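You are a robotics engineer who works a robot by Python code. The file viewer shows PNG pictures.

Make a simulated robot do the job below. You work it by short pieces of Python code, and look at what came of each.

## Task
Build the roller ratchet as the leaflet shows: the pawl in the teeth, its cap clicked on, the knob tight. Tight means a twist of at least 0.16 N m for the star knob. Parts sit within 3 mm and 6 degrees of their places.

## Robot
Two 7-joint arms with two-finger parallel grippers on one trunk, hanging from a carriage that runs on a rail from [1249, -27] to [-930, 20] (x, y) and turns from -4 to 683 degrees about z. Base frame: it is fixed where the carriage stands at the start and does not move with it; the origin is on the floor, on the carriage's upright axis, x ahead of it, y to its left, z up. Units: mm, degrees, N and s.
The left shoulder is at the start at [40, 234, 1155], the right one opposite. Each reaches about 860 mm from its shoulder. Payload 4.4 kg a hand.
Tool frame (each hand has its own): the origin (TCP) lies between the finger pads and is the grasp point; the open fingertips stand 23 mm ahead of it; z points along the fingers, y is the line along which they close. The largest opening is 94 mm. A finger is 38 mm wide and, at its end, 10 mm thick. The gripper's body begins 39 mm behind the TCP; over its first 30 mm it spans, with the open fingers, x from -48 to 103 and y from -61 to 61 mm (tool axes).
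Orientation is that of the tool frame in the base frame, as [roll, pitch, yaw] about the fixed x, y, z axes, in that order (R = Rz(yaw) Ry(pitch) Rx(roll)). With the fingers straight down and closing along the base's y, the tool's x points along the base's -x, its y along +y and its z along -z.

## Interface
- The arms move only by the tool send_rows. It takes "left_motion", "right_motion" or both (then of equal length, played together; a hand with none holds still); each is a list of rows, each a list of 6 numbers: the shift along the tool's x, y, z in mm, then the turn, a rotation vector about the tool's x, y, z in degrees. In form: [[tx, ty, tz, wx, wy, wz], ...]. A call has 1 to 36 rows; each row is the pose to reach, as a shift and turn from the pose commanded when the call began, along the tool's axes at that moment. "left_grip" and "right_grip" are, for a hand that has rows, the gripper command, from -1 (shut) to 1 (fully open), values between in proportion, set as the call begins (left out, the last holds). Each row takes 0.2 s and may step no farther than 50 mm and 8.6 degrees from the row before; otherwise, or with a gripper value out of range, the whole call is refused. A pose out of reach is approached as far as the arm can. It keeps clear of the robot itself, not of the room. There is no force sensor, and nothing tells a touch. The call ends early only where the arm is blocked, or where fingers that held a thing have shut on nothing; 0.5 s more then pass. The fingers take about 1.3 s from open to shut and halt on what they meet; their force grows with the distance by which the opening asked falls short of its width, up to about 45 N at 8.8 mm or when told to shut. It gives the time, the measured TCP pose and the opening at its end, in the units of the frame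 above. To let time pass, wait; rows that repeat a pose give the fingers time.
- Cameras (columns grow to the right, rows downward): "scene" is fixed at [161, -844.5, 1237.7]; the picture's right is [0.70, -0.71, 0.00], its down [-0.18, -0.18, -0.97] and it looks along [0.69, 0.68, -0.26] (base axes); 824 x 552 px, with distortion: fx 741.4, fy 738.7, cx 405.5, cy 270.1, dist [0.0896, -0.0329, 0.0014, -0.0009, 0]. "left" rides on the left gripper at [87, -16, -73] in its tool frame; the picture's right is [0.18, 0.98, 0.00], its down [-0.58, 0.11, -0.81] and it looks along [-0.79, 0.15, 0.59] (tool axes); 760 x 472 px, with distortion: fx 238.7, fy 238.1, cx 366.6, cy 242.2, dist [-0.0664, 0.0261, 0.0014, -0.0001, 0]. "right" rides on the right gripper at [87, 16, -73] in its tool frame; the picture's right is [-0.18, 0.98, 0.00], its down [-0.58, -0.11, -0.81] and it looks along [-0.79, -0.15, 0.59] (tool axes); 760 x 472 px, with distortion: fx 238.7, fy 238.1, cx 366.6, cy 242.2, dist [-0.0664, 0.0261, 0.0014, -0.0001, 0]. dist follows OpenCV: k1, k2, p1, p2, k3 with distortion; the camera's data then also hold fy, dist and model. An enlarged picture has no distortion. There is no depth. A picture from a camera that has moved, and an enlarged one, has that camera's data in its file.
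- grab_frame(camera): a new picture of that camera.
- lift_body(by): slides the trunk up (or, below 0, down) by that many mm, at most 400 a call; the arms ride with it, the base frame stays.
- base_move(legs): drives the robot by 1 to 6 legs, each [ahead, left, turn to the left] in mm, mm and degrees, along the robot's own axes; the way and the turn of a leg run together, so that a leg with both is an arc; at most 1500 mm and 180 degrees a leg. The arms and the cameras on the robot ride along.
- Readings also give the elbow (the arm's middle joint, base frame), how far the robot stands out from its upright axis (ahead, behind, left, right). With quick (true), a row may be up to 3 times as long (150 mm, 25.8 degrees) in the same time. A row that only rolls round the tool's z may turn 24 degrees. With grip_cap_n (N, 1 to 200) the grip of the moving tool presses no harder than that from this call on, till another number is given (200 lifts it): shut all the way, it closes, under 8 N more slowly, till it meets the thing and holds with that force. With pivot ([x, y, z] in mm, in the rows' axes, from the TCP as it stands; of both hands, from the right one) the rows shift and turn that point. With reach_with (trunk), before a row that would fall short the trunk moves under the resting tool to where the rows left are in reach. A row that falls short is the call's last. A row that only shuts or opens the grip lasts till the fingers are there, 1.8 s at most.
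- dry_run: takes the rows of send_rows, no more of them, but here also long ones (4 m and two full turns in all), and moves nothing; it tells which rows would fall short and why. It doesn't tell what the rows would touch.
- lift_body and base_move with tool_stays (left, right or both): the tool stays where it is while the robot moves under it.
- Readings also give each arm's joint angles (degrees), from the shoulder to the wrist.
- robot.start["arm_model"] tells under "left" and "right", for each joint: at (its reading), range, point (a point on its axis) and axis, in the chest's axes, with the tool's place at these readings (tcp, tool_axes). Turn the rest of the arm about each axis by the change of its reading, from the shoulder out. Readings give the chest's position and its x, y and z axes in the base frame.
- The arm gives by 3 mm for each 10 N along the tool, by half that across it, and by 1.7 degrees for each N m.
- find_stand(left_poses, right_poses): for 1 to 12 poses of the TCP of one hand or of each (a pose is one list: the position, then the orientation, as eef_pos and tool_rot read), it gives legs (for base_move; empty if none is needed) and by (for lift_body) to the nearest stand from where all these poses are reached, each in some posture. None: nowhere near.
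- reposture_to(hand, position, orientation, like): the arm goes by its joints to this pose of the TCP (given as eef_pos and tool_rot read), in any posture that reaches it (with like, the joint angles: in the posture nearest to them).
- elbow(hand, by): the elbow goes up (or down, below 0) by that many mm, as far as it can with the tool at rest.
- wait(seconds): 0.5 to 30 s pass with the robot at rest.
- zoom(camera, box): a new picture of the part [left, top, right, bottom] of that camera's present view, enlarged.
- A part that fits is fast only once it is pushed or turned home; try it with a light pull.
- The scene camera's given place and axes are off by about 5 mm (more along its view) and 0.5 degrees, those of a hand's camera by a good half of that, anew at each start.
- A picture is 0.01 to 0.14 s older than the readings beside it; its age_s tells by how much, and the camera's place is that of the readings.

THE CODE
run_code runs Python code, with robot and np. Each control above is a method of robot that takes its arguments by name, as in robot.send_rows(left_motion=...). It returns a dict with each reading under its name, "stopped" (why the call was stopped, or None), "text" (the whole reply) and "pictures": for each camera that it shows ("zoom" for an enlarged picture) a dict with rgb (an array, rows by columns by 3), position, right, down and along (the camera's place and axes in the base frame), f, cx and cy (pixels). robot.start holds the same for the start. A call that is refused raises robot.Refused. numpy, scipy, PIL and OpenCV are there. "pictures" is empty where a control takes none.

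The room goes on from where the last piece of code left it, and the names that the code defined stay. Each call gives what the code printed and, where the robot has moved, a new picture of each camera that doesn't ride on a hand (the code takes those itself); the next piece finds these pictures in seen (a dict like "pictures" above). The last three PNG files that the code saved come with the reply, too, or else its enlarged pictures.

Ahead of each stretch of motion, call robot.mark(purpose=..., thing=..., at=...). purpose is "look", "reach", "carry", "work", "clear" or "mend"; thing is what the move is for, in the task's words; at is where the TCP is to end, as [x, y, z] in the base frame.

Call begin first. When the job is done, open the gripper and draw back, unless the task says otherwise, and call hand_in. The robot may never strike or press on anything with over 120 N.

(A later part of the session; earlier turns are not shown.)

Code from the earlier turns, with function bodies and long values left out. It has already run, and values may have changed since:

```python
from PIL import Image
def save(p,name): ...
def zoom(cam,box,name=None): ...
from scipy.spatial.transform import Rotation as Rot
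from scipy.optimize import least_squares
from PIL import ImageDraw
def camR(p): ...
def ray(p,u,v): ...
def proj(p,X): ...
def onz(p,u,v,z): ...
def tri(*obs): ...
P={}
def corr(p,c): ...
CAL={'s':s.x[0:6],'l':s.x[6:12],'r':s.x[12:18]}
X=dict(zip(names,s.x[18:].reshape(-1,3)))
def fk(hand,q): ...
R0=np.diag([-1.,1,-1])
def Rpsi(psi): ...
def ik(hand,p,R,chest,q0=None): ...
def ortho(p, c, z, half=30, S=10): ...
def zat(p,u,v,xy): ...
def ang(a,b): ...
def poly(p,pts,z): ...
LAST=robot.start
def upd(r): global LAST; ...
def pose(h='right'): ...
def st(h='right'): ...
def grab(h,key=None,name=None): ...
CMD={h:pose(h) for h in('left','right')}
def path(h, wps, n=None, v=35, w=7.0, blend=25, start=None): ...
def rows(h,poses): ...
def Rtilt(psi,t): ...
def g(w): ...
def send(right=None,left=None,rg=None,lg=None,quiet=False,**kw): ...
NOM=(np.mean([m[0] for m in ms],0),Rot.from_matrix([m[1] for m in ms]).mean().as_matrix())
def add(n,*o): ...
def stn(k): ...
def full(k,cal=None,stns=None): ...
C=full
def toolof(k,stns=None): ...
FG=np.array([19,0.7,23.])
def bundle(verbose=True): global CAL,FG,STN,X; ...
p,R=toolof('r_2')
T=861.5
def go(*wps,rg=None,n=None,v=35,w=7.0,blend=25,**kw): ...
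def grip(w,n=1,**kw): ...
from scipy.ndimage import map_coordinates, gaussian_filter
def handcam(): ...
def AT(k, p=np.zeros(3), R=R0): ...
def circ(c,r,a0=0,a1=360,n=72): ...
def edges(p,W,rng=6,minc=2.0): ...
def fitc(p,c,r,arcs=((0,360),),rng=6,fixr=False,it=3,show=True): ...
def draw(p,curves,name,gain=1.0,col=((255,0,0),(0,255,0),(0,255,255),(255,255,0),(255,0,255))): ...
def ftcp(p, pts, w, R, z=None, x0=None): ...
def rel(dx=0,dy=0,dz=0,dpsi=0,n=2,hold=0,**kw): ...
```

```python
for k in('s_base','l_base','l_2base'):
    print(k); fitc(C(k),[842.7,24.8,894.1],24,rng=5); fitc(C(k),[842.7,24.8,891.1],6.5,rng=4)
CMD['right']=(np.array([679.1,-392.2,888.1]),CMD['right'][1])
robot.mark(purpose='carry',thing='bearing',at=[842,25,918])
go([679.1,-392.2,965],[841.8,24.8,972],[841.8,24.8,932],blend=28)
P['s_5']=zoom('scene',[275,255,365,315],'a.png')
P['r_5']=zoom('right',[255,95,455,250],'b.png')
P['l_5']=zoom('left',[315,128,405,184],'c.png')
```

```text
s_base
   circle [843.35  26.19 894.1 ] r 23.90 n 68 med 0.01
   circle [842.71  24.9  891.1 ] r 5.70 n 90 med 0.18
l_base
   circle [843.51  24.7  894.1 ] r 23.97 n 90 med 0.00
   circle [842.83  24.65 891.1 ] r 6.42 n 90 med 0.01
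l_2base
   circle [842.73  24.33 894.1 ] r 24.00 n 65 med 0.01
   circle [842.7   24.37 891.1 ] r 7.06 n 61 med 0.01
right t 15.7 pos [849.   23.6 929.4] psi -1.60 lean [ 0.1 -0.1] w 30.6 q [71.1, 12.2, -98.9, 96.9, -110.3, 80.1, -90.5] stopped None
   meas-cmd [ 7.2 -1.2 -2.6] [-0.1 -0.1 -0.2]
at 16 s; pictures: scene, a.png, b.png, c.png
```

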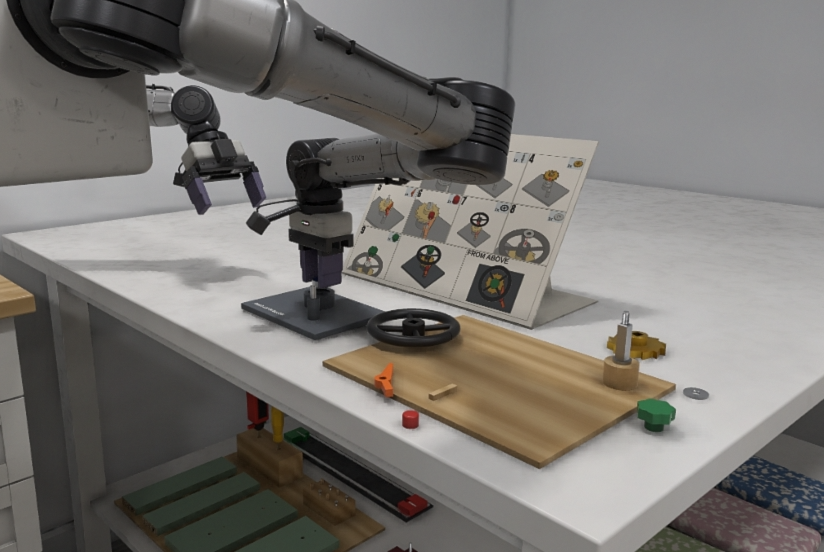

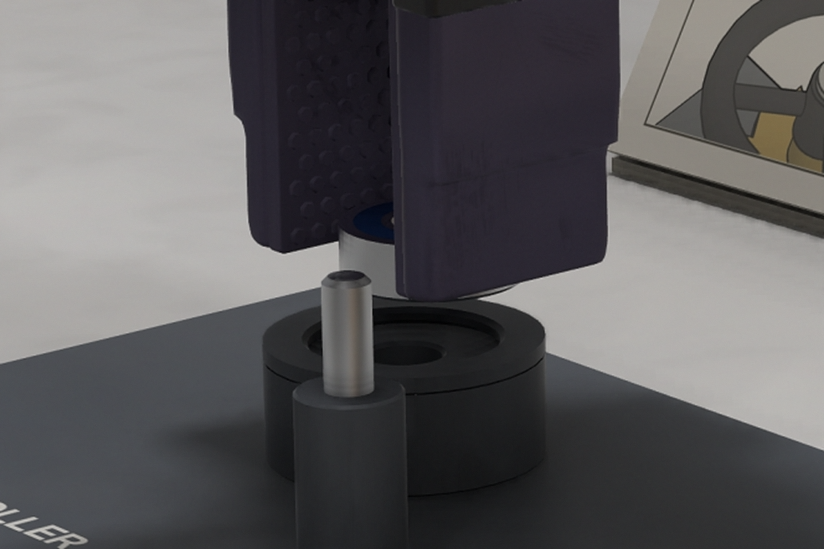

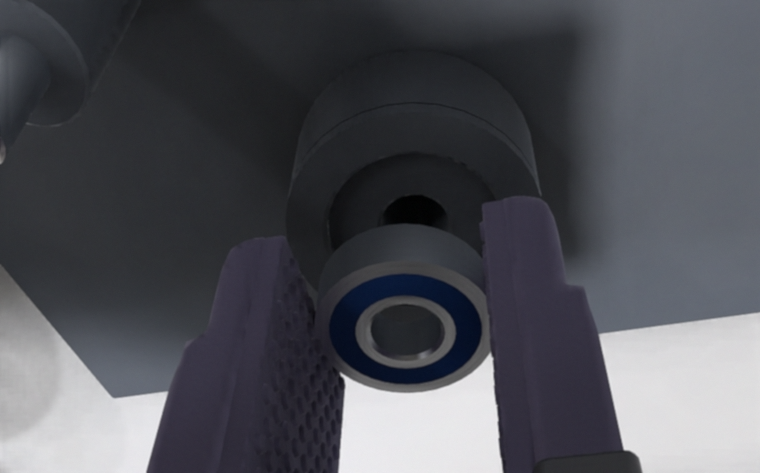

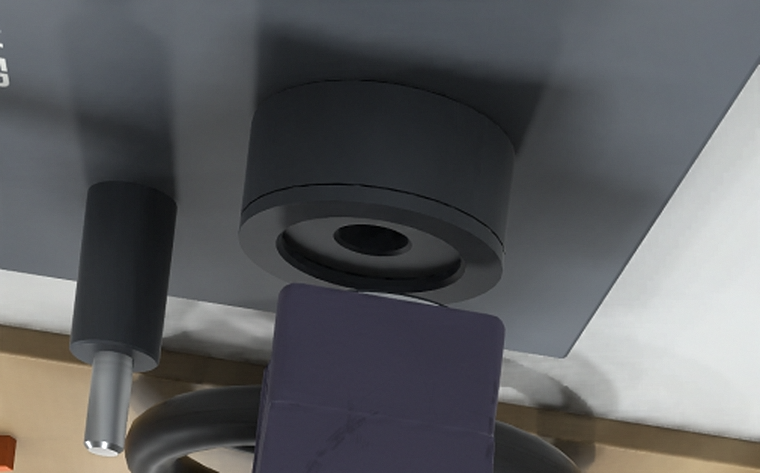

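```python
def edges2(p,W,rng=6,minc=0.6,sig=1.0):
    uv=proj(p,W); t=np.gradient(uv,axis=0); t/=np.linalg.norm(t,axis=1)[:,None]; nn=np.stack([-t[:,1],t[:,0]],1)
    im=gaussian_filter(np.asarray(p['rgb'],float),(sig,sig,0)); s=np.arange(-rng,rng+.01,.25); out=[]
    for j,(a,b,tt) in enumerate(zip(uv,nn,t)):
        if not(rng<a[0]<im.shape[1]-rng-1 and rng<a[1]<im.shape[0]-rng-1): continue
        pr=0
        for o in(-2,-1,0,1,2):
            q=a+s[:,None]*b+o*tt; pr=pr+np.stack([map_coordinates(im[...,c],[q[:,1],q[:,0]],order=1) for c in range(3)],1)/5
        gr=gaussian_filter(np.linalg.norm(np.gradient(pr,.25,axis=0),axis=1),2); i=gr.argmax()
        if gr[i]>minc and 1<i<len(s)-2: out.append(np.r_[j,a+s[i]*b,b])
    return np.array(out).reshape(-1,5)
def fitm(model,x0,rngs=(8,4,2.5),prior=None,show=True):
    # model(x) -> list of (picture, curve); fits x to the edges found near the curves
    x=np.array(x0,float)
    for rg_ in rngs:
        E=[edges2(p,W,rg_) for p,W in model(x)]
        def f(y,split=False):
            r=[((proj(p,W[e[:,0].astype(int)])-e[:,1:3])*e[:,3:5]).sum(1) if len(e) else np.zeros(0) for (p,W),e in zip(model(y),E)]
            if split: return r
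            if prior is not None: r.append((y-np.array(x0))/np.array(prior))
            return np.concatenate(r)
        s=least_squares(f,x,loss='cauchy',f_scale=0.7); x=s.x
    if show: print('  fit',x,'sd',np.sqrt(np.diag(np.linalg.pinv(s.jac.T@s.jac))),[(len(r),round(float(np.median(abs(r))),2) if len(r) else None) for r in f(x,True)])
    return x
def line(a,b,n=20): return np.linspace(np.array(a,float),np.array(b,float),n)
def sil(p,c,r,z0,z1,side,n=14):
    d=np.array(c[:2])-p['position'][:2]; D=np.linalg.norm(d); a=np.arctan2(-d[1],-d[0])+side*np.arccos(r/D)
    q=np.array(c[:2])+r*np.array([np.cos(a),np.sin(a)]); return line(np.r_[q,z0],np.r_[q,z1],n)
Z=np.array([0,0,1.])
h=AT('r_5'); fitc(h,[.85,0,-16.6],13.4)
def m_house(x,h=h): return [(h,circ(x-3*Z,24,115,245,40)),(h,sil(h,x,24,x[2]-20,x[2]-4,1)),(h,sil(h,x,24,x[2]-20,x[2]-4,-1)),(h,circ(x-3*Z,6.5,110,250,20)),(h,circ(x,24,262,290,10))]
x=fitm(m_house,onz(h,414,218,-39)+3*Z); draw(h,[w for _,w in m_house(x)]+[circ(x,17)],'a.png',2.5)
l=C('l_5'); s_=C('s_5')
def m_h2(x): return [(l,circ(x-3*Z,24,15,165,40)),(l,sil(l,x,24,x[2]-20,x[2]-1,1)),(l,sil(l,x,24,x[2]-20,x[2]-1,-1)),(l,circ(x-3*Z,6.5)),(s_,sil(s_,x,24,x[2]-20,x[2]-1,1)),(s_,sil(s_,x,24,x[2]-20,x[2]-1,-1))]
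HO=fitm(m_h2,[842.9,24.8,894.3])
print('tcp by right cam',HO-x)
for z in(929,930,931): print(ftcp(s_,[(1,1,282,253),(1,-1,397,295)],30.6,CMD['right'][1],z,CMD['right'][0]))
def fcurves(p,R,w):
    out=[]
    for sy in(1,-1):
        for y in(w/2+FG[1],w/2+7):
            c=[p+R@[a*19,sy*y,z] for a,z in((1,4),(1,23),(-1,23),(-1,4))]
            out+=[line(c[i],c[i+1],30) for i in range(3)]
    return out
draw(l,fcurves(HO-x,CMD['right'][1],30.6)+[circ(HO,24),circ(HO-x+[.85,0,-26.6],16)],'b.png',1.8)
draw(s_,fcurves(HO-x,CMD['right'][1],30.6)+[circ(HO,24),circ(HO-x+[.85,0,-26.6],16),circ(HO-x+[.85,0,-16.6],16)],'c.png',1.5)
```

```text
circle [  0.85  -0.02 -16.6 ] r 13.39 n 90 med 0.00
  fit [ -4.14   2.57 -36.92] sd [0.1  0.04 0.21] [(32, 0.33), (14, 0.14), (14, 0.08), (18, 0.5), (9, 0.39)]
  fit [842.49  25.6  894.83] sd [0.09 0.14 0.09] [(10, 0.89), (0, None), (8, 1.0), (28, 0.61), (14, 0.14), (0, None)]
tcp by right cam [846.63  23.03 931.75]
(array([851.79,  29.77, 929.  ]), array([-0.44,  0.55,  0.43, -0.56]))
(array([849.74,  27.13, 930.  ]), array([-0.62,  0.48,  0.61, -0.5 ]))
(array([847.69,  24.5 , 931.  ]), array([-0.8 ,  0.42,  0.78, -0.44]))
at 16 s; pictures: a.png, b.png, c.png
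```

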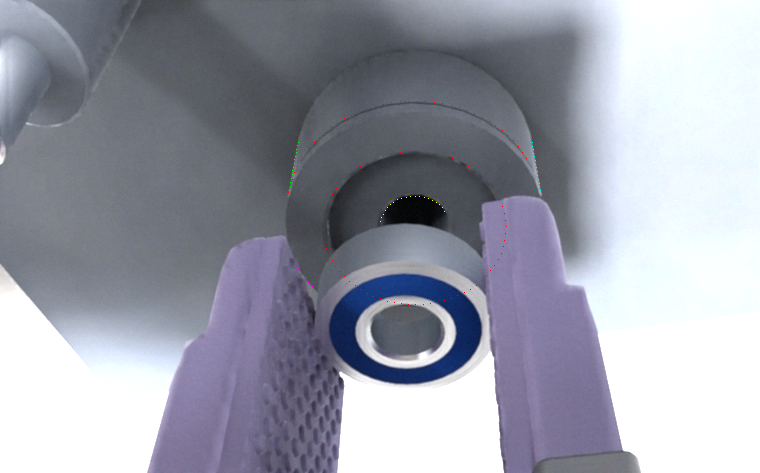

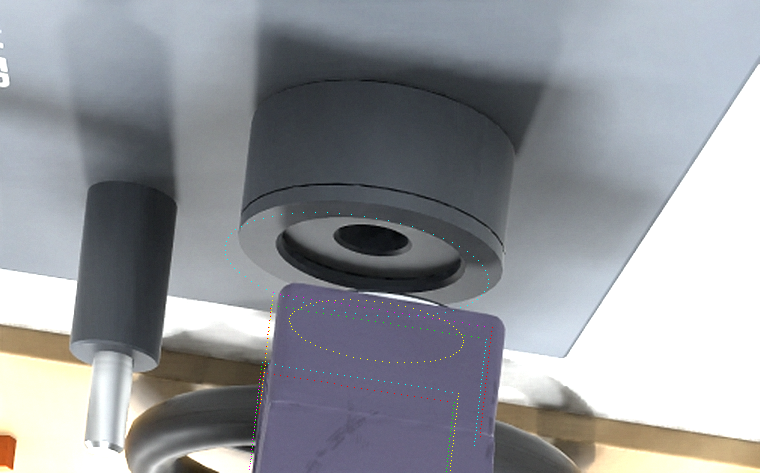

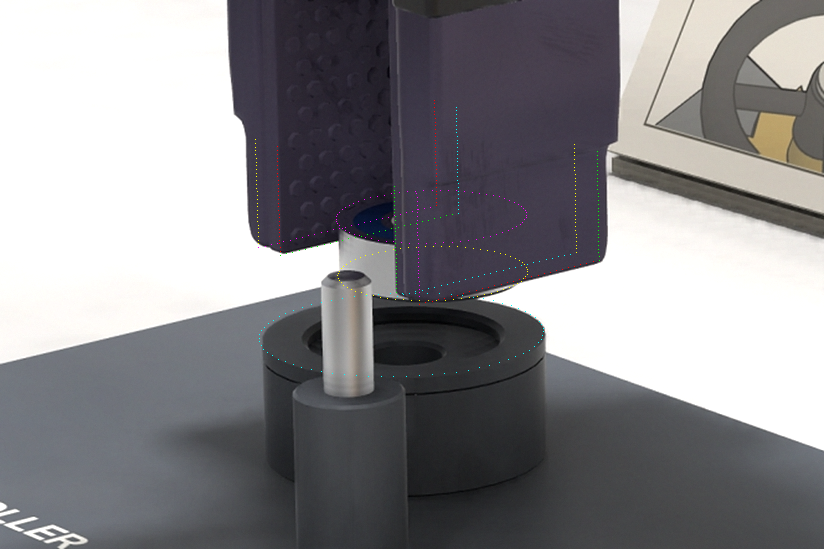

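```python
LP=C('l_2base')
def L(k):
    q=dict(P[k]); 
    for a in('position','right','down','along'): q[a]=LP[a]
    return q
l=L('l_5')
HO=fitm(m_h2,[842.9,24.8,894.3])
print('tcp by right cam',HO-x)
draw(l,fcurves(HO-x,CMD['right'][1],30.6)[:6]+[circ(HO,24),circ(HO-x+[.85,0,-26.6],16)],'b.png',1.8)
draw(s_,fcurves(HO-x,CMD['right'][1],30.6)+[circ(HO,24),circ(HO-x+[.85,0,-26.6],16),circ(HO-x+[.85,0,-16.6],16)],'c.png',1.5)
```

```text
fit [842.09  24.04 894.22] sd [0.06 0.12 0.07] [(26, 0.3), (2, 1.64), (14, 0.48), (34, 0.43), (0, None), (14, 0.26)]
tcp by right cam [846.22  21.47 931.14]
at 16 s; pictures: b.png, c.png
```

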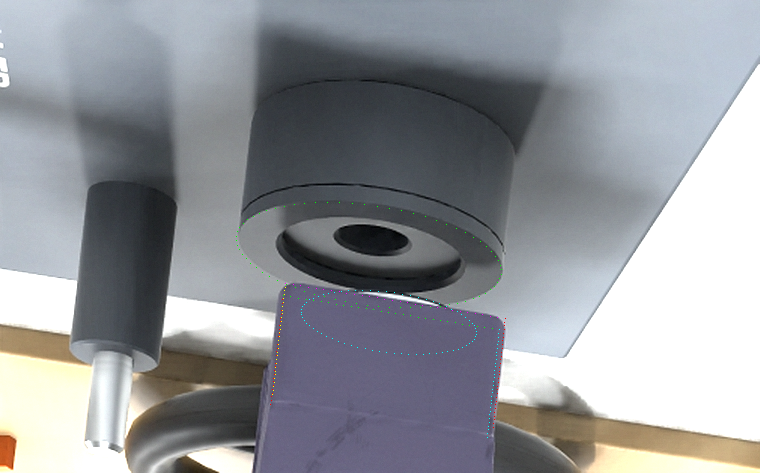

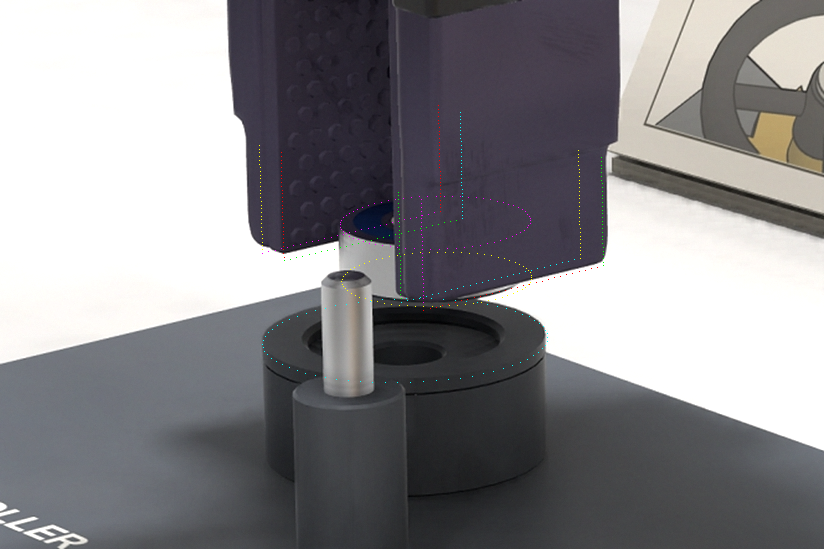

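```python
def hrel(dx=0,dy=0,dz=0,**kw):
    d=CMD['right'][1]@R0@np.array([dx,dy,dz]); return rel(*d,**kw)
HO=np.array([842.7,24.7,894.3])
CMD['right']=(HO-CMD['right'][1]@R0@x,CMD['right'][1])
hrel(-4.95,2.6,-8,n=3)
P['r_6']=zoom('right',[255,95,455,250]); h=AT('r_6')
x=fitm(lambda x:m_house(x,h)[:3],[.85,0,-28.9]); draw(h,[w for _,w in m_house(x,h)[:3]]+[circ(x,17)],'a.png',2.5)
P['s_6']=zoom('scene',[275,255,365,315],'b.png')
P['l_6']=zoom('left',[315,128,405,184],'c.png')
P['r_6w']=zoom('right',[130,10,620,270])
```

```text
right t 16.7 pos [843.   27.1 922. ] psi -1.60 lean [ 0.1 -0.1] w 30.6 q [70.4, 11.8, -99.4, 97.0, -111.2, 79.7, -89.7] stopped None
   meas-cmd [ 1.11  2.35 -1.22] [-0.1 -0.1 -0.2]
  fit [  1.76  -0.22 -28.7 ] sd [0.35 0.16 0.64] [(30, 0.25), (12, 0.24), (0, None)]
at 17 s; pictures: scene, a.png, b.png, c.png
```

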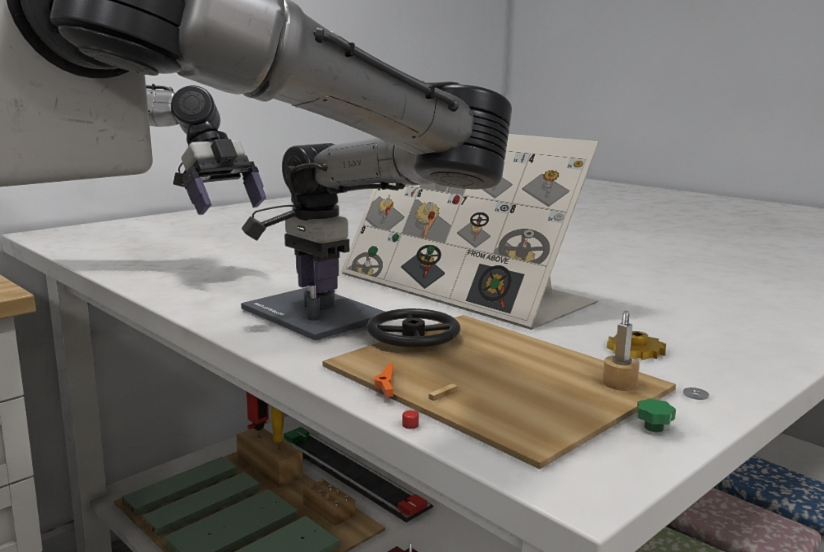

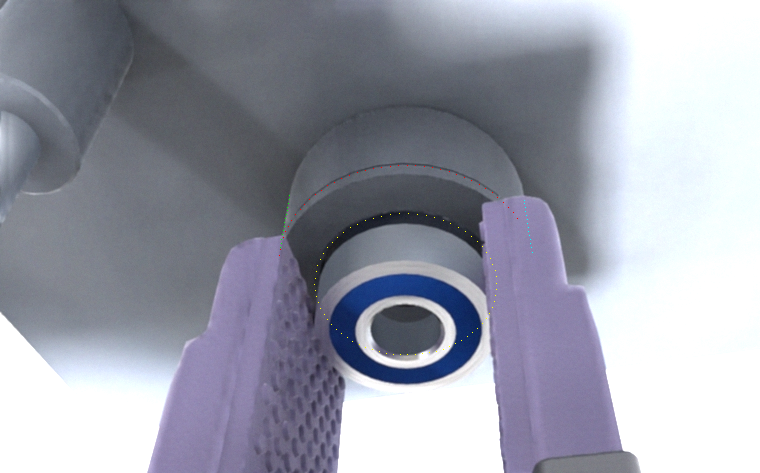

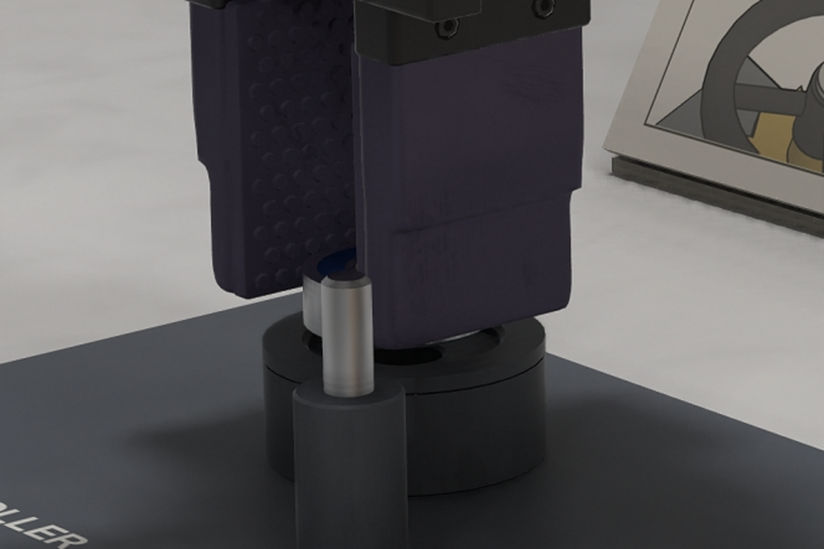

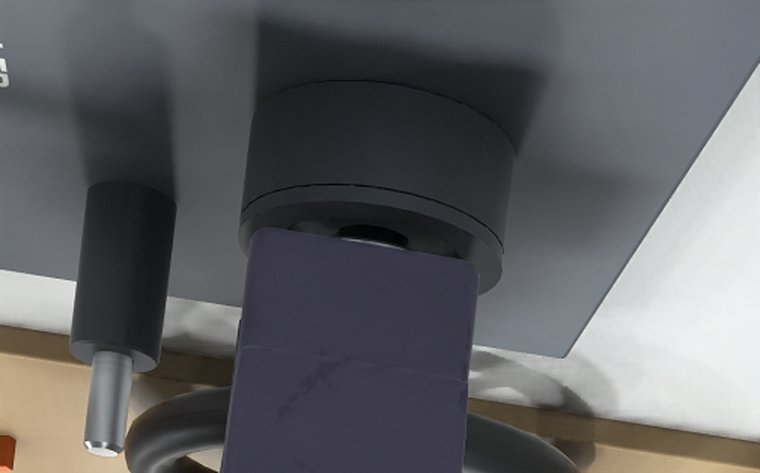

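```python
def seq(ds,frame='hand',**kw):
    p,R=CMD['right']; M=R@R0 if frame=='hand' else np.eye(3)
    return send(right=[(p+M@np.array(d[:3],float),Rot.from_euler('z',d[3] if len(d)>3 else 0,degrees=True).as_matrix()@R) for d in ds],**kw)
def sync(p,R=None): CMD['right']=(np.array(p,float),CMD['right'][1] if R is None else R)
sync(HO-CMD['right'][1]@R0@x)
robot.mark(purpose='work',thing='bearing',at=[842,25,918])
seq([(0.9,-0.3,-1),(0.9,-0.3,-3),(0.9,-0.3,-5),(0.9,-0.3,-7.5),(0.9,-0.3,-10)])
P['r_7']=zoom('right',[255,95,455,250]); h=AT('r_7')
fitc(h,[.85,0,-16.6],13.4)
x=fitm(lambda x:m_house(x,h)[:2],[.85,0,-23.6]); draw(h,[w for _,w in m_house(x,h)[:2]]+[circ(x,17)],'a.png',2.5)
P['s_7']=zoom('scene',[275,255,365,315],'b.png')
P['l_7']=zoom('left',[315,128,405,184],'c.png')
```

```text
right t 17.9 pos [844.7  26.9 917.5] psi -1.60 lean [ 0.2  -0.11] w 30.6 q [69.9, 11.6, -99.8, 96.3, -111.6, 79.2, -90.0] stopped None
   meas-cmd [2.87 2.25 4.5 ] [-0.11 -0.2  -0.2 ]
   circle [  0.88  -0.03 -16.6 ] r 13.39 n 90 med 0.00
  fit [ -1.1    0.97 -19.25] sd [0.43 0.19 0.7 ] [(24, 0.32), (10, 0.13)]
at 18 s; pictures: scene, a.png, b.png, c.png
```

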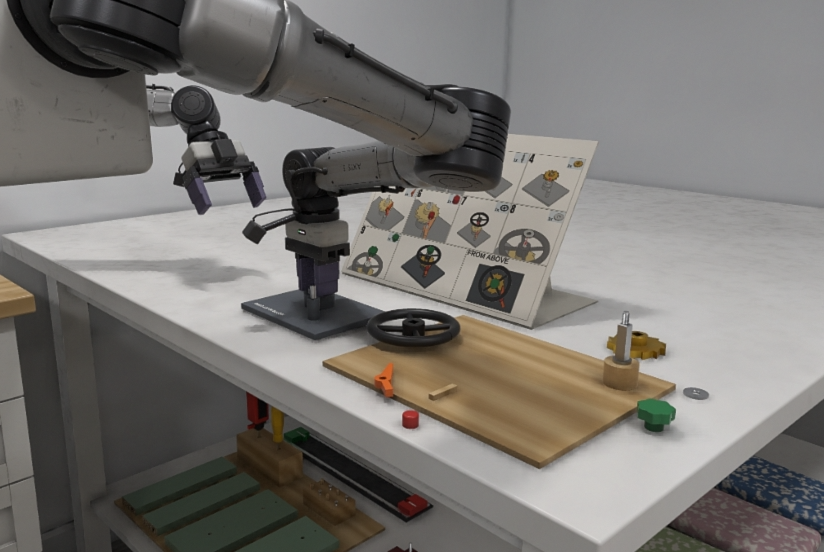

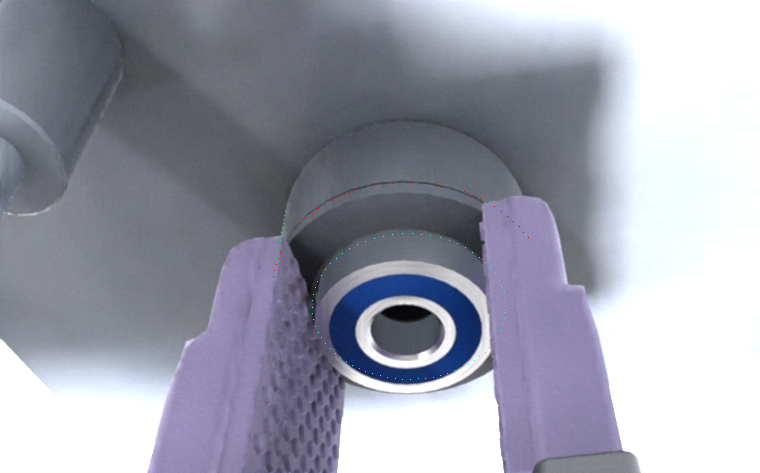

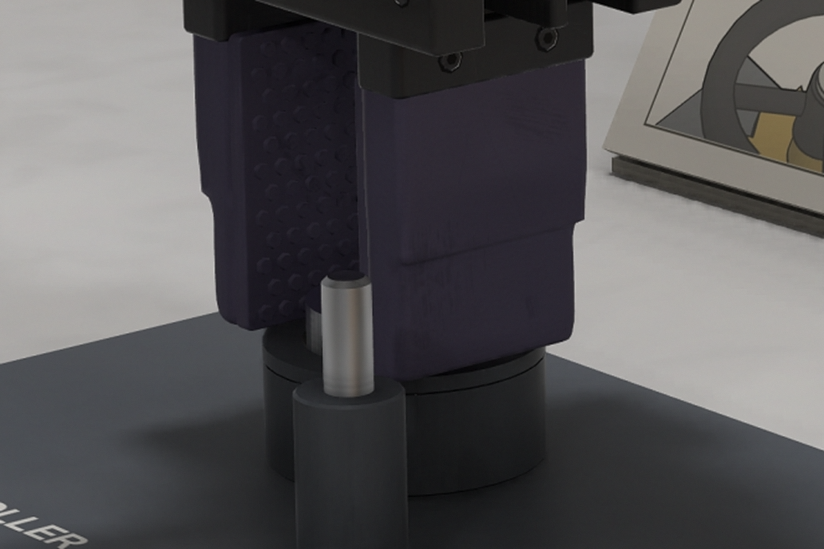

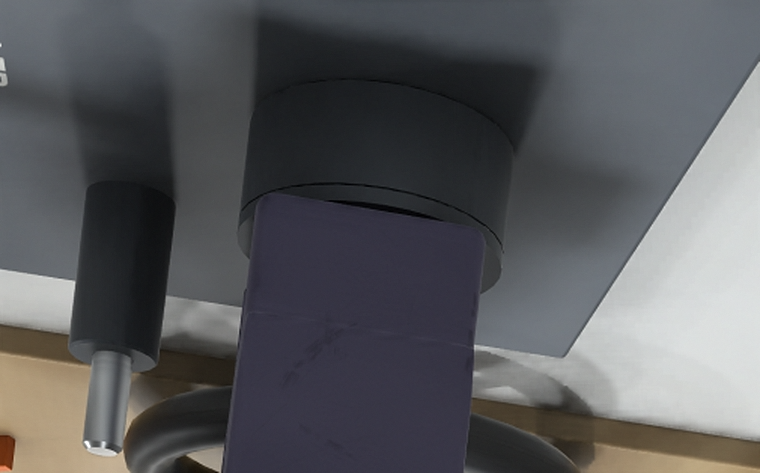

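```python
def m_plate(y,k='r_6w'):
    h=AT(k,y[:3],Rpsi(y[3])); a,b,c=X['pl_BR'],X['pl_BL'],X['pl_FR']
    return [(h,line(a+(c-a)*.05,a+(c-a)*.6)),(h,line(a+(b-a)*.75,a+(b-a)*.97)),(h,line(b+(c-a)*.05,b+(c-a)*.4))]+m_house(HO,h)[:2]
y=fitm(m_plate,[840.9,24.9,923,-1.6])
YC=Rot.from_euler('z',0.7,degrees=True).as_matrix()
def rows(h,poses):
    p0,R_0=CMD[h]; M=YC if h=='right' else np.eye(3)
    return [[float(x) for x in np.r_[R_0.T@M@(p-p0),np.degrees(Rot.from_matrix(R_0.T@R).as_rotvec())]] for p,R in poses]
robot.mark(purpose='clear',thing='bearing',at=[842,25,980])
seq([(0,0,2.5),(0,0,4.5),(0,0,4.5)],rg=44)
if LAST['right_gripper_width']>40:
    robot.mark(purpose='reach',thing='shaft',at=[920,-445,934])
    go([842,24.7,985],[920.2,-445.5,1020],[920.2,-445.5,936],blend=30)
P['s_8']=zoom('scene',[575,290,695,400],'a.png')
P['r_8']=zoom('right',[255,120,455,280],'b.png')
P['l_8']=zoom('left',[315,128,405,184],'c.png')
```

```text
fit [838.69  26.01 924.47  -3.28] sd [0.16 0.14 0.2  0.21] [(20, 0.66), (20, 0.45), (19, 0.74), (35, 0.35), (11, 1.53)]
right t 18.6 pos [844.5  27.1 917. ] psi -1.60 lean [ 0.1 -0.1] w 44.3 q [69.9, 11.6, -99.8, 96.3, -111.6, 79.2, -90.0] stopped None
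   meas-cmd [ 2.67  2.45 -0.5 ] [-0.1 -0.1 -0.2]
right t 23.1 pos [ 926.4 -442.7  935.1] psi -1.60 lean [0. 0.] w 44.3 q [73.6, 62.1, -97.9, 89.0, -97.8, 67.6, -149.5] stopped None
   meas-cmd [ 6.2  2.8 -0.9] [ 0.  -0.  -0.2]
at 23 s; pictures: scene, a.png, b.png, c.png
```

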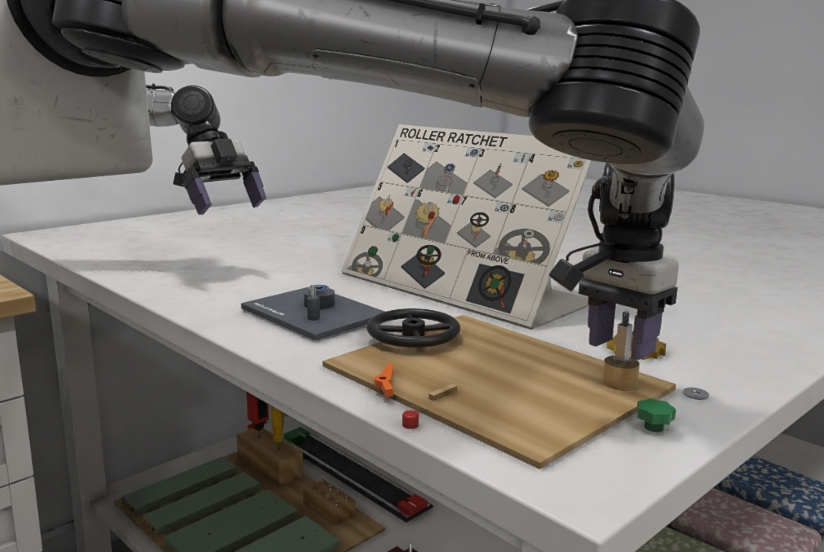

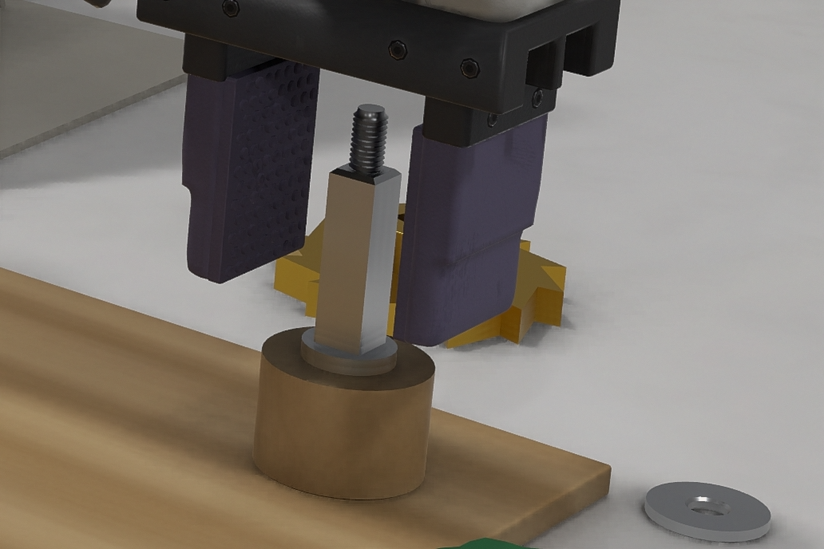

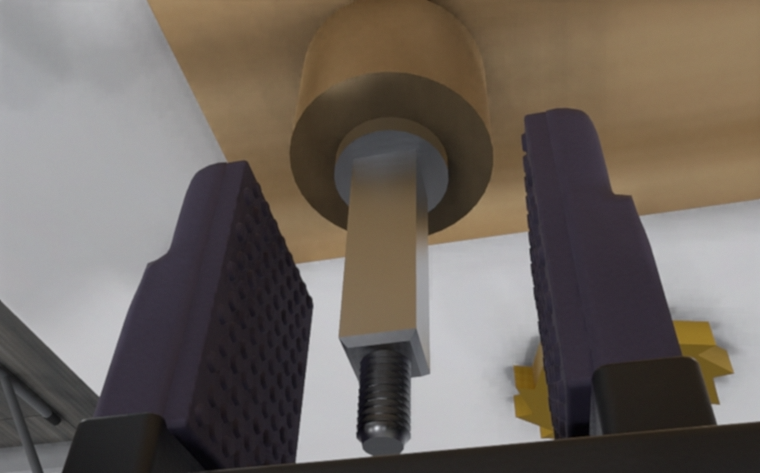

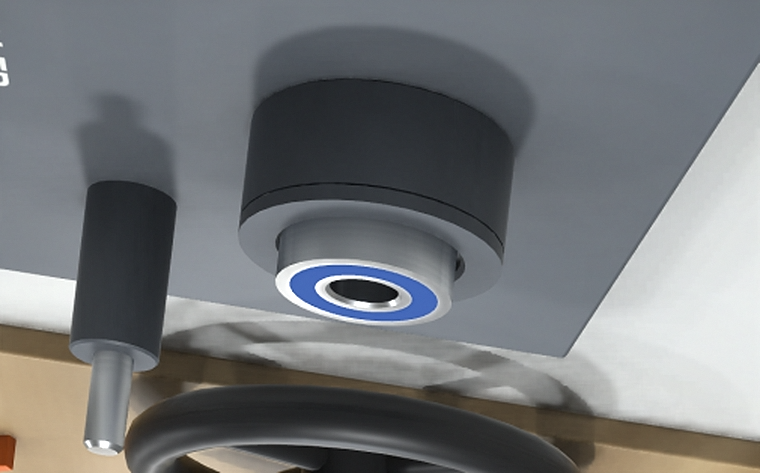

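```python
l=L('l_8'); fitc(l,HO,24,rng=5); fitc(l,HO+7*Z,13.4,rng=5)
P['s_8b']=zoom('scene',[275,255,365,315],'b.png'); s_=C('s_8b'); fitc(s_,HO+7.3*Z,13.4,arcs=((-110,150),),rng=5); fitc(s_,HO+.3*Z,24,arcs=((-110,-20),(110,180)),rng=5)
def Rz(a): return Rot.from_euler('z',a,degrees=True).as_matrix()
def m_shaft(x,h,a=5.9,holder=True):
    c=x[:3];R=Rz(x[3]); out=[(h,circ(c,11,60,120,12)),(h,circ(c,11,250,295,12)),(h,circ(c-4*Z,11,130,230,14))]
    for sx,sy in((-1,-1),(-1,1),(1,1)): out.append((h,line(c+R@[sx*a,sy*a,14],c+R@[sx*a,sy*a,40])))
    if holder: out.append((h,circ(c-4*Z,20,30,325,50)))
    return out
h=AT('r_8'); x=fitm(lambda x:m_shaft(x,h,x[4]),np.r_[onz(h,391,176,-34),0,5.9],rngs=(6,4,2.5))
draw(h,[w for _,w in m_shaft(x,h,x[4])],'a.png')
print(zat(h,382,446,x))
for z in(935,936,937): print(ftcp(C('s_8'),[(1,1,220,283),(-1,1,304,246),(1,-1,393,337)],44.3,CMD['right'][1],z,CMD['right'][0]))
print(ang(onz(h,150,2,x[2]-32),onz(h,222,155,x[2]-32)),ang(onz(h,298,263,x[2]-32),onz(h,758,199,x[2]-32)))
```

```text
circle [842.22  25.54 894.3 ] r 23.85 n 76 med 0.05
   circle [841.78  25.58 901.3 ] r 13.37 n 90 med 0.00
   circle [842.18  25.25 901.6 ] r 13.36 n 55 med 0.04
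   circle [842.47  24.91 894.6 ] r 23.85 n 28 med 0.00
  fit [ -1.07  -2.47 -34.36   0.31   6.03] sd [0.13 0.04 0.2  0.26 0.03] [(12, 0.24), (12, 0.51), (14, 0.13), (19, 0.22), (20, 0.01), (20, 0.0), (49, 0.02)]
[-1.09 -2.54 24.69]
(array([ 923.96, -442.06,  935.  ]), array([-0.18,  0.16, -0.4 , -0.57,  0.55,  0.31]))
(array([ 921.63, -443.3 ,  936.  ]), array([-0.45,  0.12, -0.42, -0.72,  0.82,  0.44]))
(array([ 919.29, -444.55,  937.  ]), array([-0.72,  0.08, -0.43, -0.87,  1.1 ,  0.58]))
-1.2825194803926412 90.20130637575336
at 23 s; pictures: b.png, a.png
```

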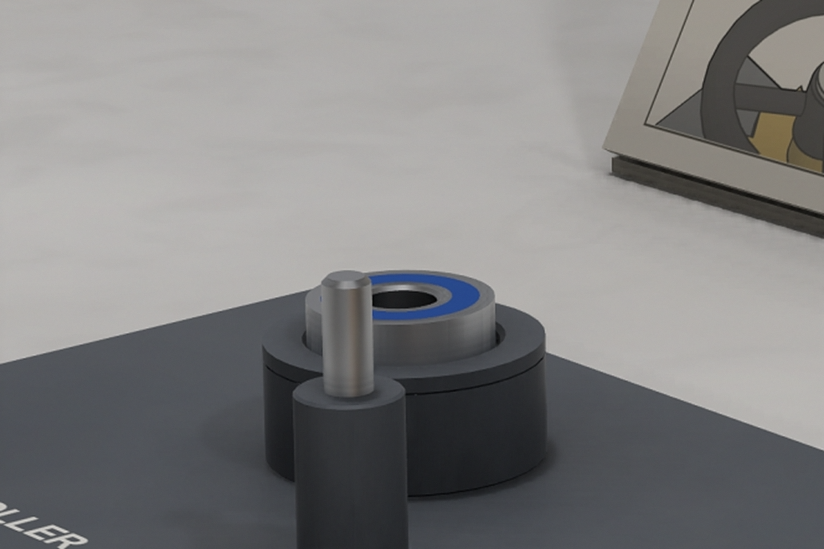

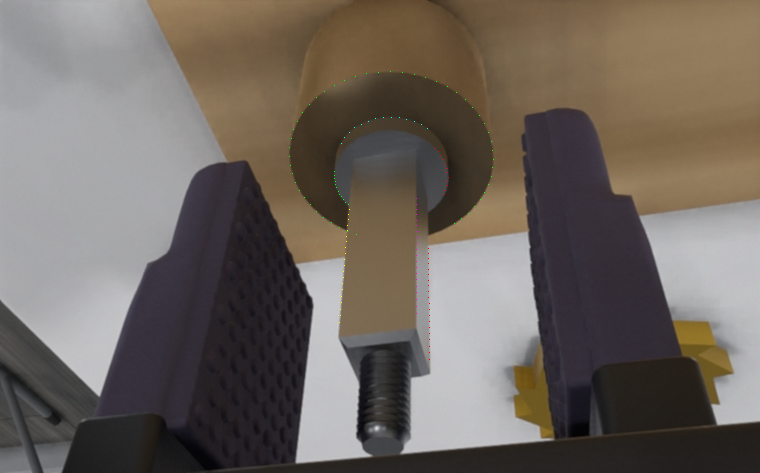

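```python
sync([921.3,-443.1,935.7])
seq([(-0.6,-1.4,-1.5),(-1,-2.45,-3),(-1,-2.45,-3),(-1,-2.45,-3),(-1,-2.45,-3)],rg=0)
P['r_9']=zoom('right',[255,120,455,280]); h=AT('r_9')
x=fitm(lambda x:m_shaft(x,h,6),[0,0,-31.4,0],rngs=(7,4,2.5)); x2=fitm(lambda x:m_shaft(x,h,6,False),x,rngs=(4,2.5))
draw(h,[w for _,w in m_shaft(x,h,6)],'a.png',1.5)
P['s_9']=zoom('scene',[575,290,695,400],'b.png')
```

```text
right t 24.3 pos [ 923.7 -443.6  933.1] psi -1.50 lean [-0.  -0.1] w 11.3 q [73.4, 62.3, -98.0, 89.0, -97.9, 67.3, -149.7] stopped None
   meas-cmd [3.46 1.92 0.4 ] [-0.1  0.  -0.1]
  fit [  1.04  -0.5  -32.71  -4.99] sd [0.25 0.07 0.39 1.05] [(2, 1.51), (6, 0.37), (12, 0.51), (20, 0.26), (2, 0.8), (1, 2.03), (35, 0.26)]
  fit [ -0.6    0.2  -30.28  -2.8 ] sd [0.79 0.2  1.15 0.9 ] [(1, 0.09), (6, 0.46), (12, 0.11), (20, 0.35), (0, None), (8, 0.44)]
at 24 s; pictures: scene, a.png, b.png
```

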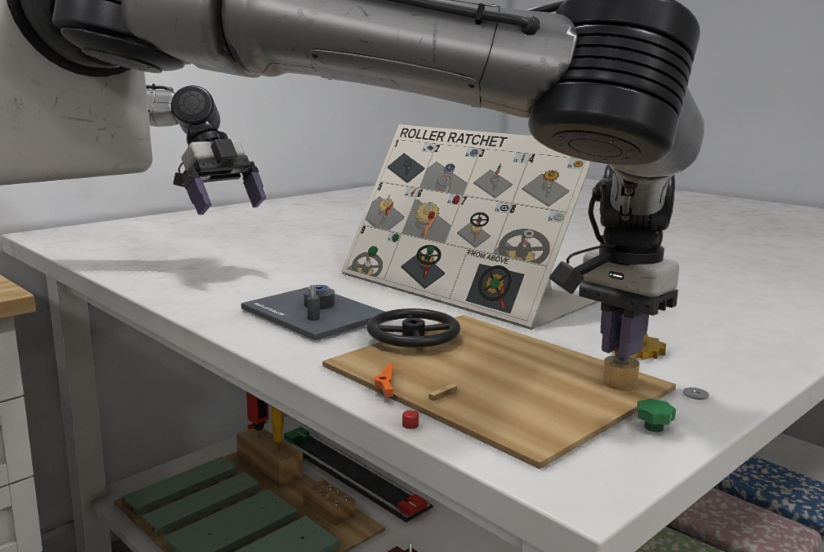

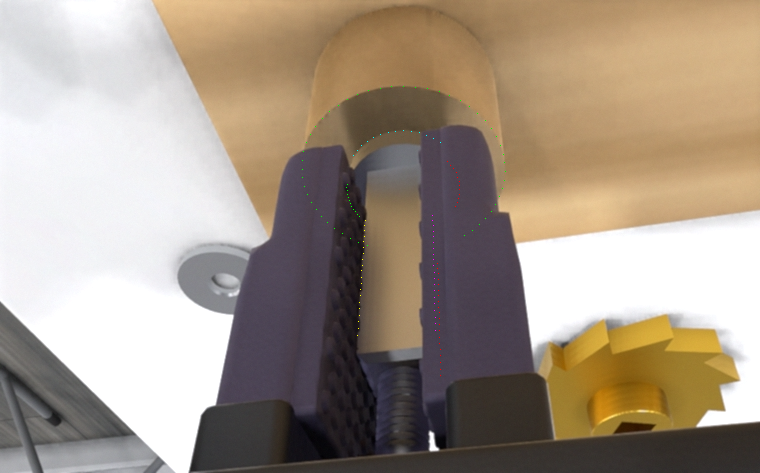

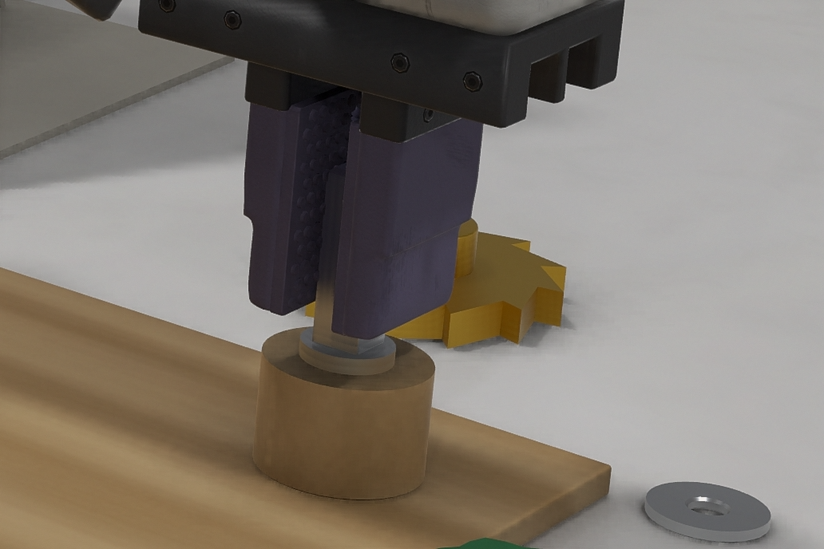

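```python
def carry(lift,*wps,v=35,w=7.0,blend=25,**kw):
    p,R=CMD['right']; first=[(p+dz*Z,R) for dz in lift]
    W=[(np.array(a[:3],float),Rpsi(a[3]) if len(a)>3 else R) for a in wps]
    return send(right=first+path('right',W,v=v,w=w,blend=blend,start=first[-1]),**kw)
robot.mark(purpose='carry',thing='shaft',at=[842,25,937])
carry([4,13,25],[920.3,-445.5,1015],[841.8,25,1015],[841.8,25,971],blend=28)
P['s_10']=zoom('scene',[265,235,375,310],'a.png')
P['r_10']=zoom('right',[275,70,455,250],'b.png')
P['l_10']=zoom('left',[300,135,420,210],'c.png')
```

```text
right t 29.2 pos [842.1  26.3 970.7] psi -1.60 lean [-0.2   0.01] w 11.2 q [74.5, 12.8, -97.4, 101.3, -107.0, 82.7, -87.9] stopped None
   meas-cmd [ 0.3  1.3 -0.3] [ 0.01  0.2  -0.2 ]
at 29 s; pictures: scene, a.png, b.png, c.png
```

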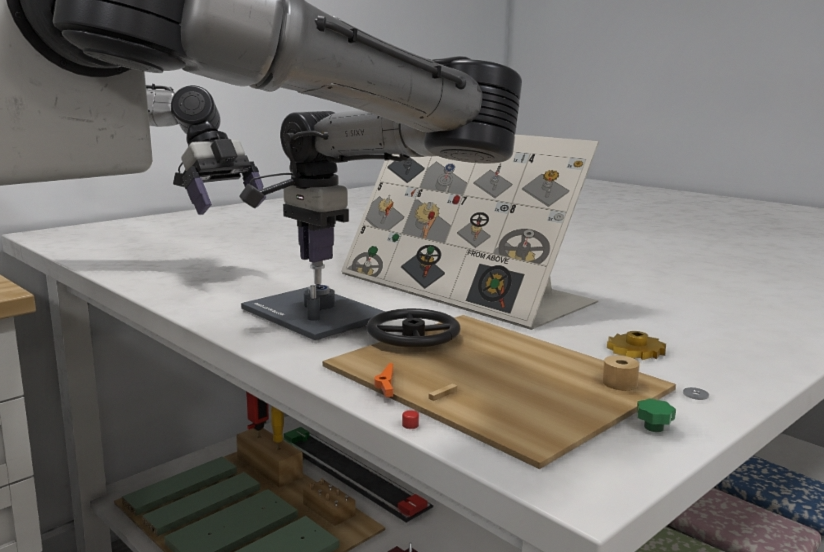

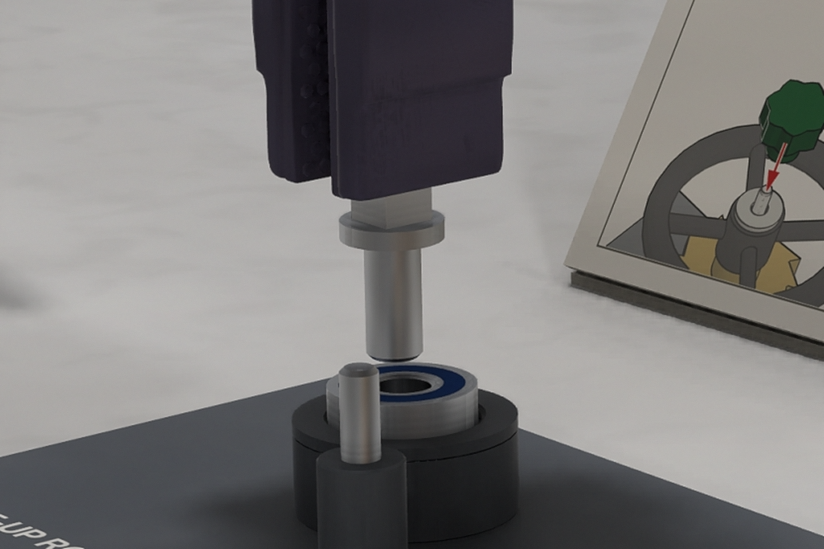

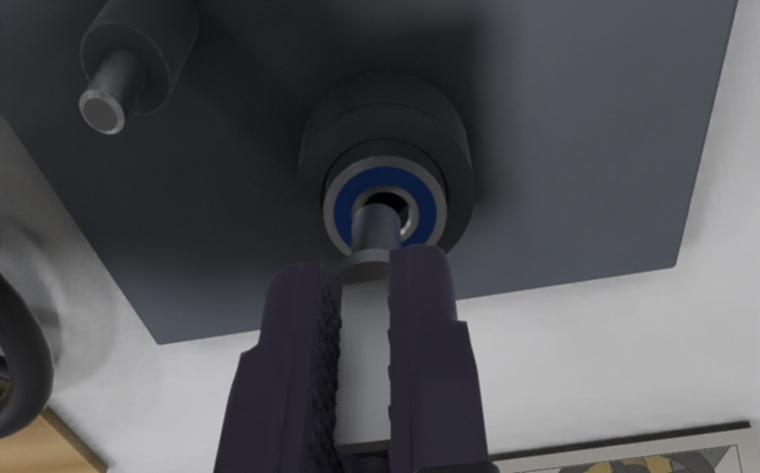

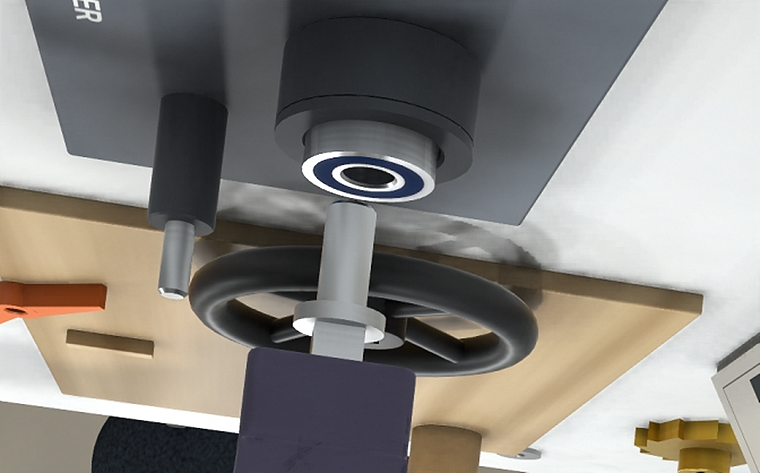

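```python
BE=np.array([842.3,24.9,901.4])
def shift(p,seen_at,true):
    # slide the camera across its line of sight so that a landmark falls on its true place
    d=np.array(true)-np.array(seen_at); v=np.array(true)-p['position']; v/=np.linalg.norm(v); d=d-v*(d@v)
    q=dict(p); q['position']=p['position']+d; return q,d
l=L('l_10'); c,_=fitc(l,BE,13.4,rng=5); l,DL=shift(l,c,BE)
s_=C('s_10'); c,_=fitc(s_,BE,13.4,arcs=((-110,120),),rng=4); s_,DS=shift(s_,c,BE); print(DL,DS)
def rod(p,b,tilt,r,h0,h1):
    out=[]
    for side in(1,-1):
        W=sil(p,b,r,b[2]+h0,b[2]+h1,side); W[:,:2]+=np.outer(W[:,2]-b[2],np.radians(tilt)); out.append((p,W))
    return out
b,e=tri((l,352,210),(s_,395,352)); print(b,e)
y=fitm(lambda y:rod(l,np.r_[y[:2],b[2]],y[2:4],y[4],2,18)+rod(s_,np.r_[y[:2],b[2]],y[2:4],y[4],2,18),[b[0],b[1],0,0,5.9],rngs=(4,2.5))
print('offset',BE[:2]-y[:2], 'collar top',tri((l,339,327),(s_,392,220)))
h=AT('r_10'); 
xb=fitm(lambda x:[(h,circ(x,13.4,50,300,50))],onz(h,385,213,-69),rngs=(4,2.5))
print('pin',tri((l,172.5,295.5),(s_,359,367)), onz(h,100,114,xb[2]+23))
print('plate edges',ang(onz(h,159,345,xb[2]-28.3),onz(h,675,266,xb[2]-28.3)),ang(onz(h,0,115,xb[2]-28.3),onz(h,159,345,xb[2]-28.3)),ang(onz(h,737,0,xb[2]-28.3),onz(h,675,266,xb[2]-28.3)),ang(X['pl_BR'],X['pl_BL']))
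```

```text
circle [841.92  25.52 901.4 ] r 13.38 n 90 med 0.00
   circle [842.56  25.92 901.4 ] r 13.38 n 51 med 0.01
[ 0.36 -0.06  0.2 ] [ 0.29 -0.33 -0.27]
[839.4   23.24 909.19] [0.04, 0.04]
  fit [839.24  23.27   0.12  -0.01   5.98] sd [0.11 0.2  0.59 1.07 0.03] [(13, 0.2), (14, 0.18), (14, 0.2), (14, 0.18)]
offset [3.06 1.63] collar top (array([839.54,  23.48, 937.83]), [0.19, 0.19])
  fit [  3.73   1.43 -69.5 ] sd [0.28 0.07 0.52] [(50, 0.05)]
pin (array([795.78, -20.43, 924.45]), [0.04, 0.04]) [-41.7  -45.11 -46.5 ]
plate edges 90.45036122427777 0.9361327119425354 0.3249779640840817 88.67603252592295
at 29 s; pictures: none, as the robot has not moved
```

```python
sync([839.3-0.7,23.35,970.7],Rz(-0.4)@CMD['right'][1])
rel(2.9,1.6,-5.5,dpsi=3,n=3)
def LL(k):
    q=L(k); q['position']=q['position']+DL; return q
def SS(k):
    q=C(k); q['position']=q['position']+DS; return q
P['s_11']=zoom('scene',[265,235,375,310],'a.png'); P['l_11']=zoom('left',[300,135,420,210],'c.png')
l=LL('l_11'); s_=SS('s_11')
y=fitm(lambda y:rod(l,np.r_[y[:2],903.7],[0,0],5.98,8,19)+rod(s_,np.r_[y[:2],903.7],[0,0],5.98,6,19),BE[:2],rngs=(6,4,2.5))
print('offset',BE[:2]-y)
```

```text
right t 30.3 pos [845.3  26.8 965.5] psi 1.40 lean [-0.1 -0. ] w 11.2 q [74.4, 12.4, -97.8, 100.0, -107.0, 82.0, -91.7] stopped None
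   meas-cmd [3.8  1.85 0.3 ] [-0.   0.1  0.2]
  fit [843.19  28.32] sd [0.05 0.15] [(14, 0.03), (14, 0.03), (14, 0.48), (0, None)]
offset [-0.89 -3.42]
at 30 s; pictures: scene, a.png, c.png
```

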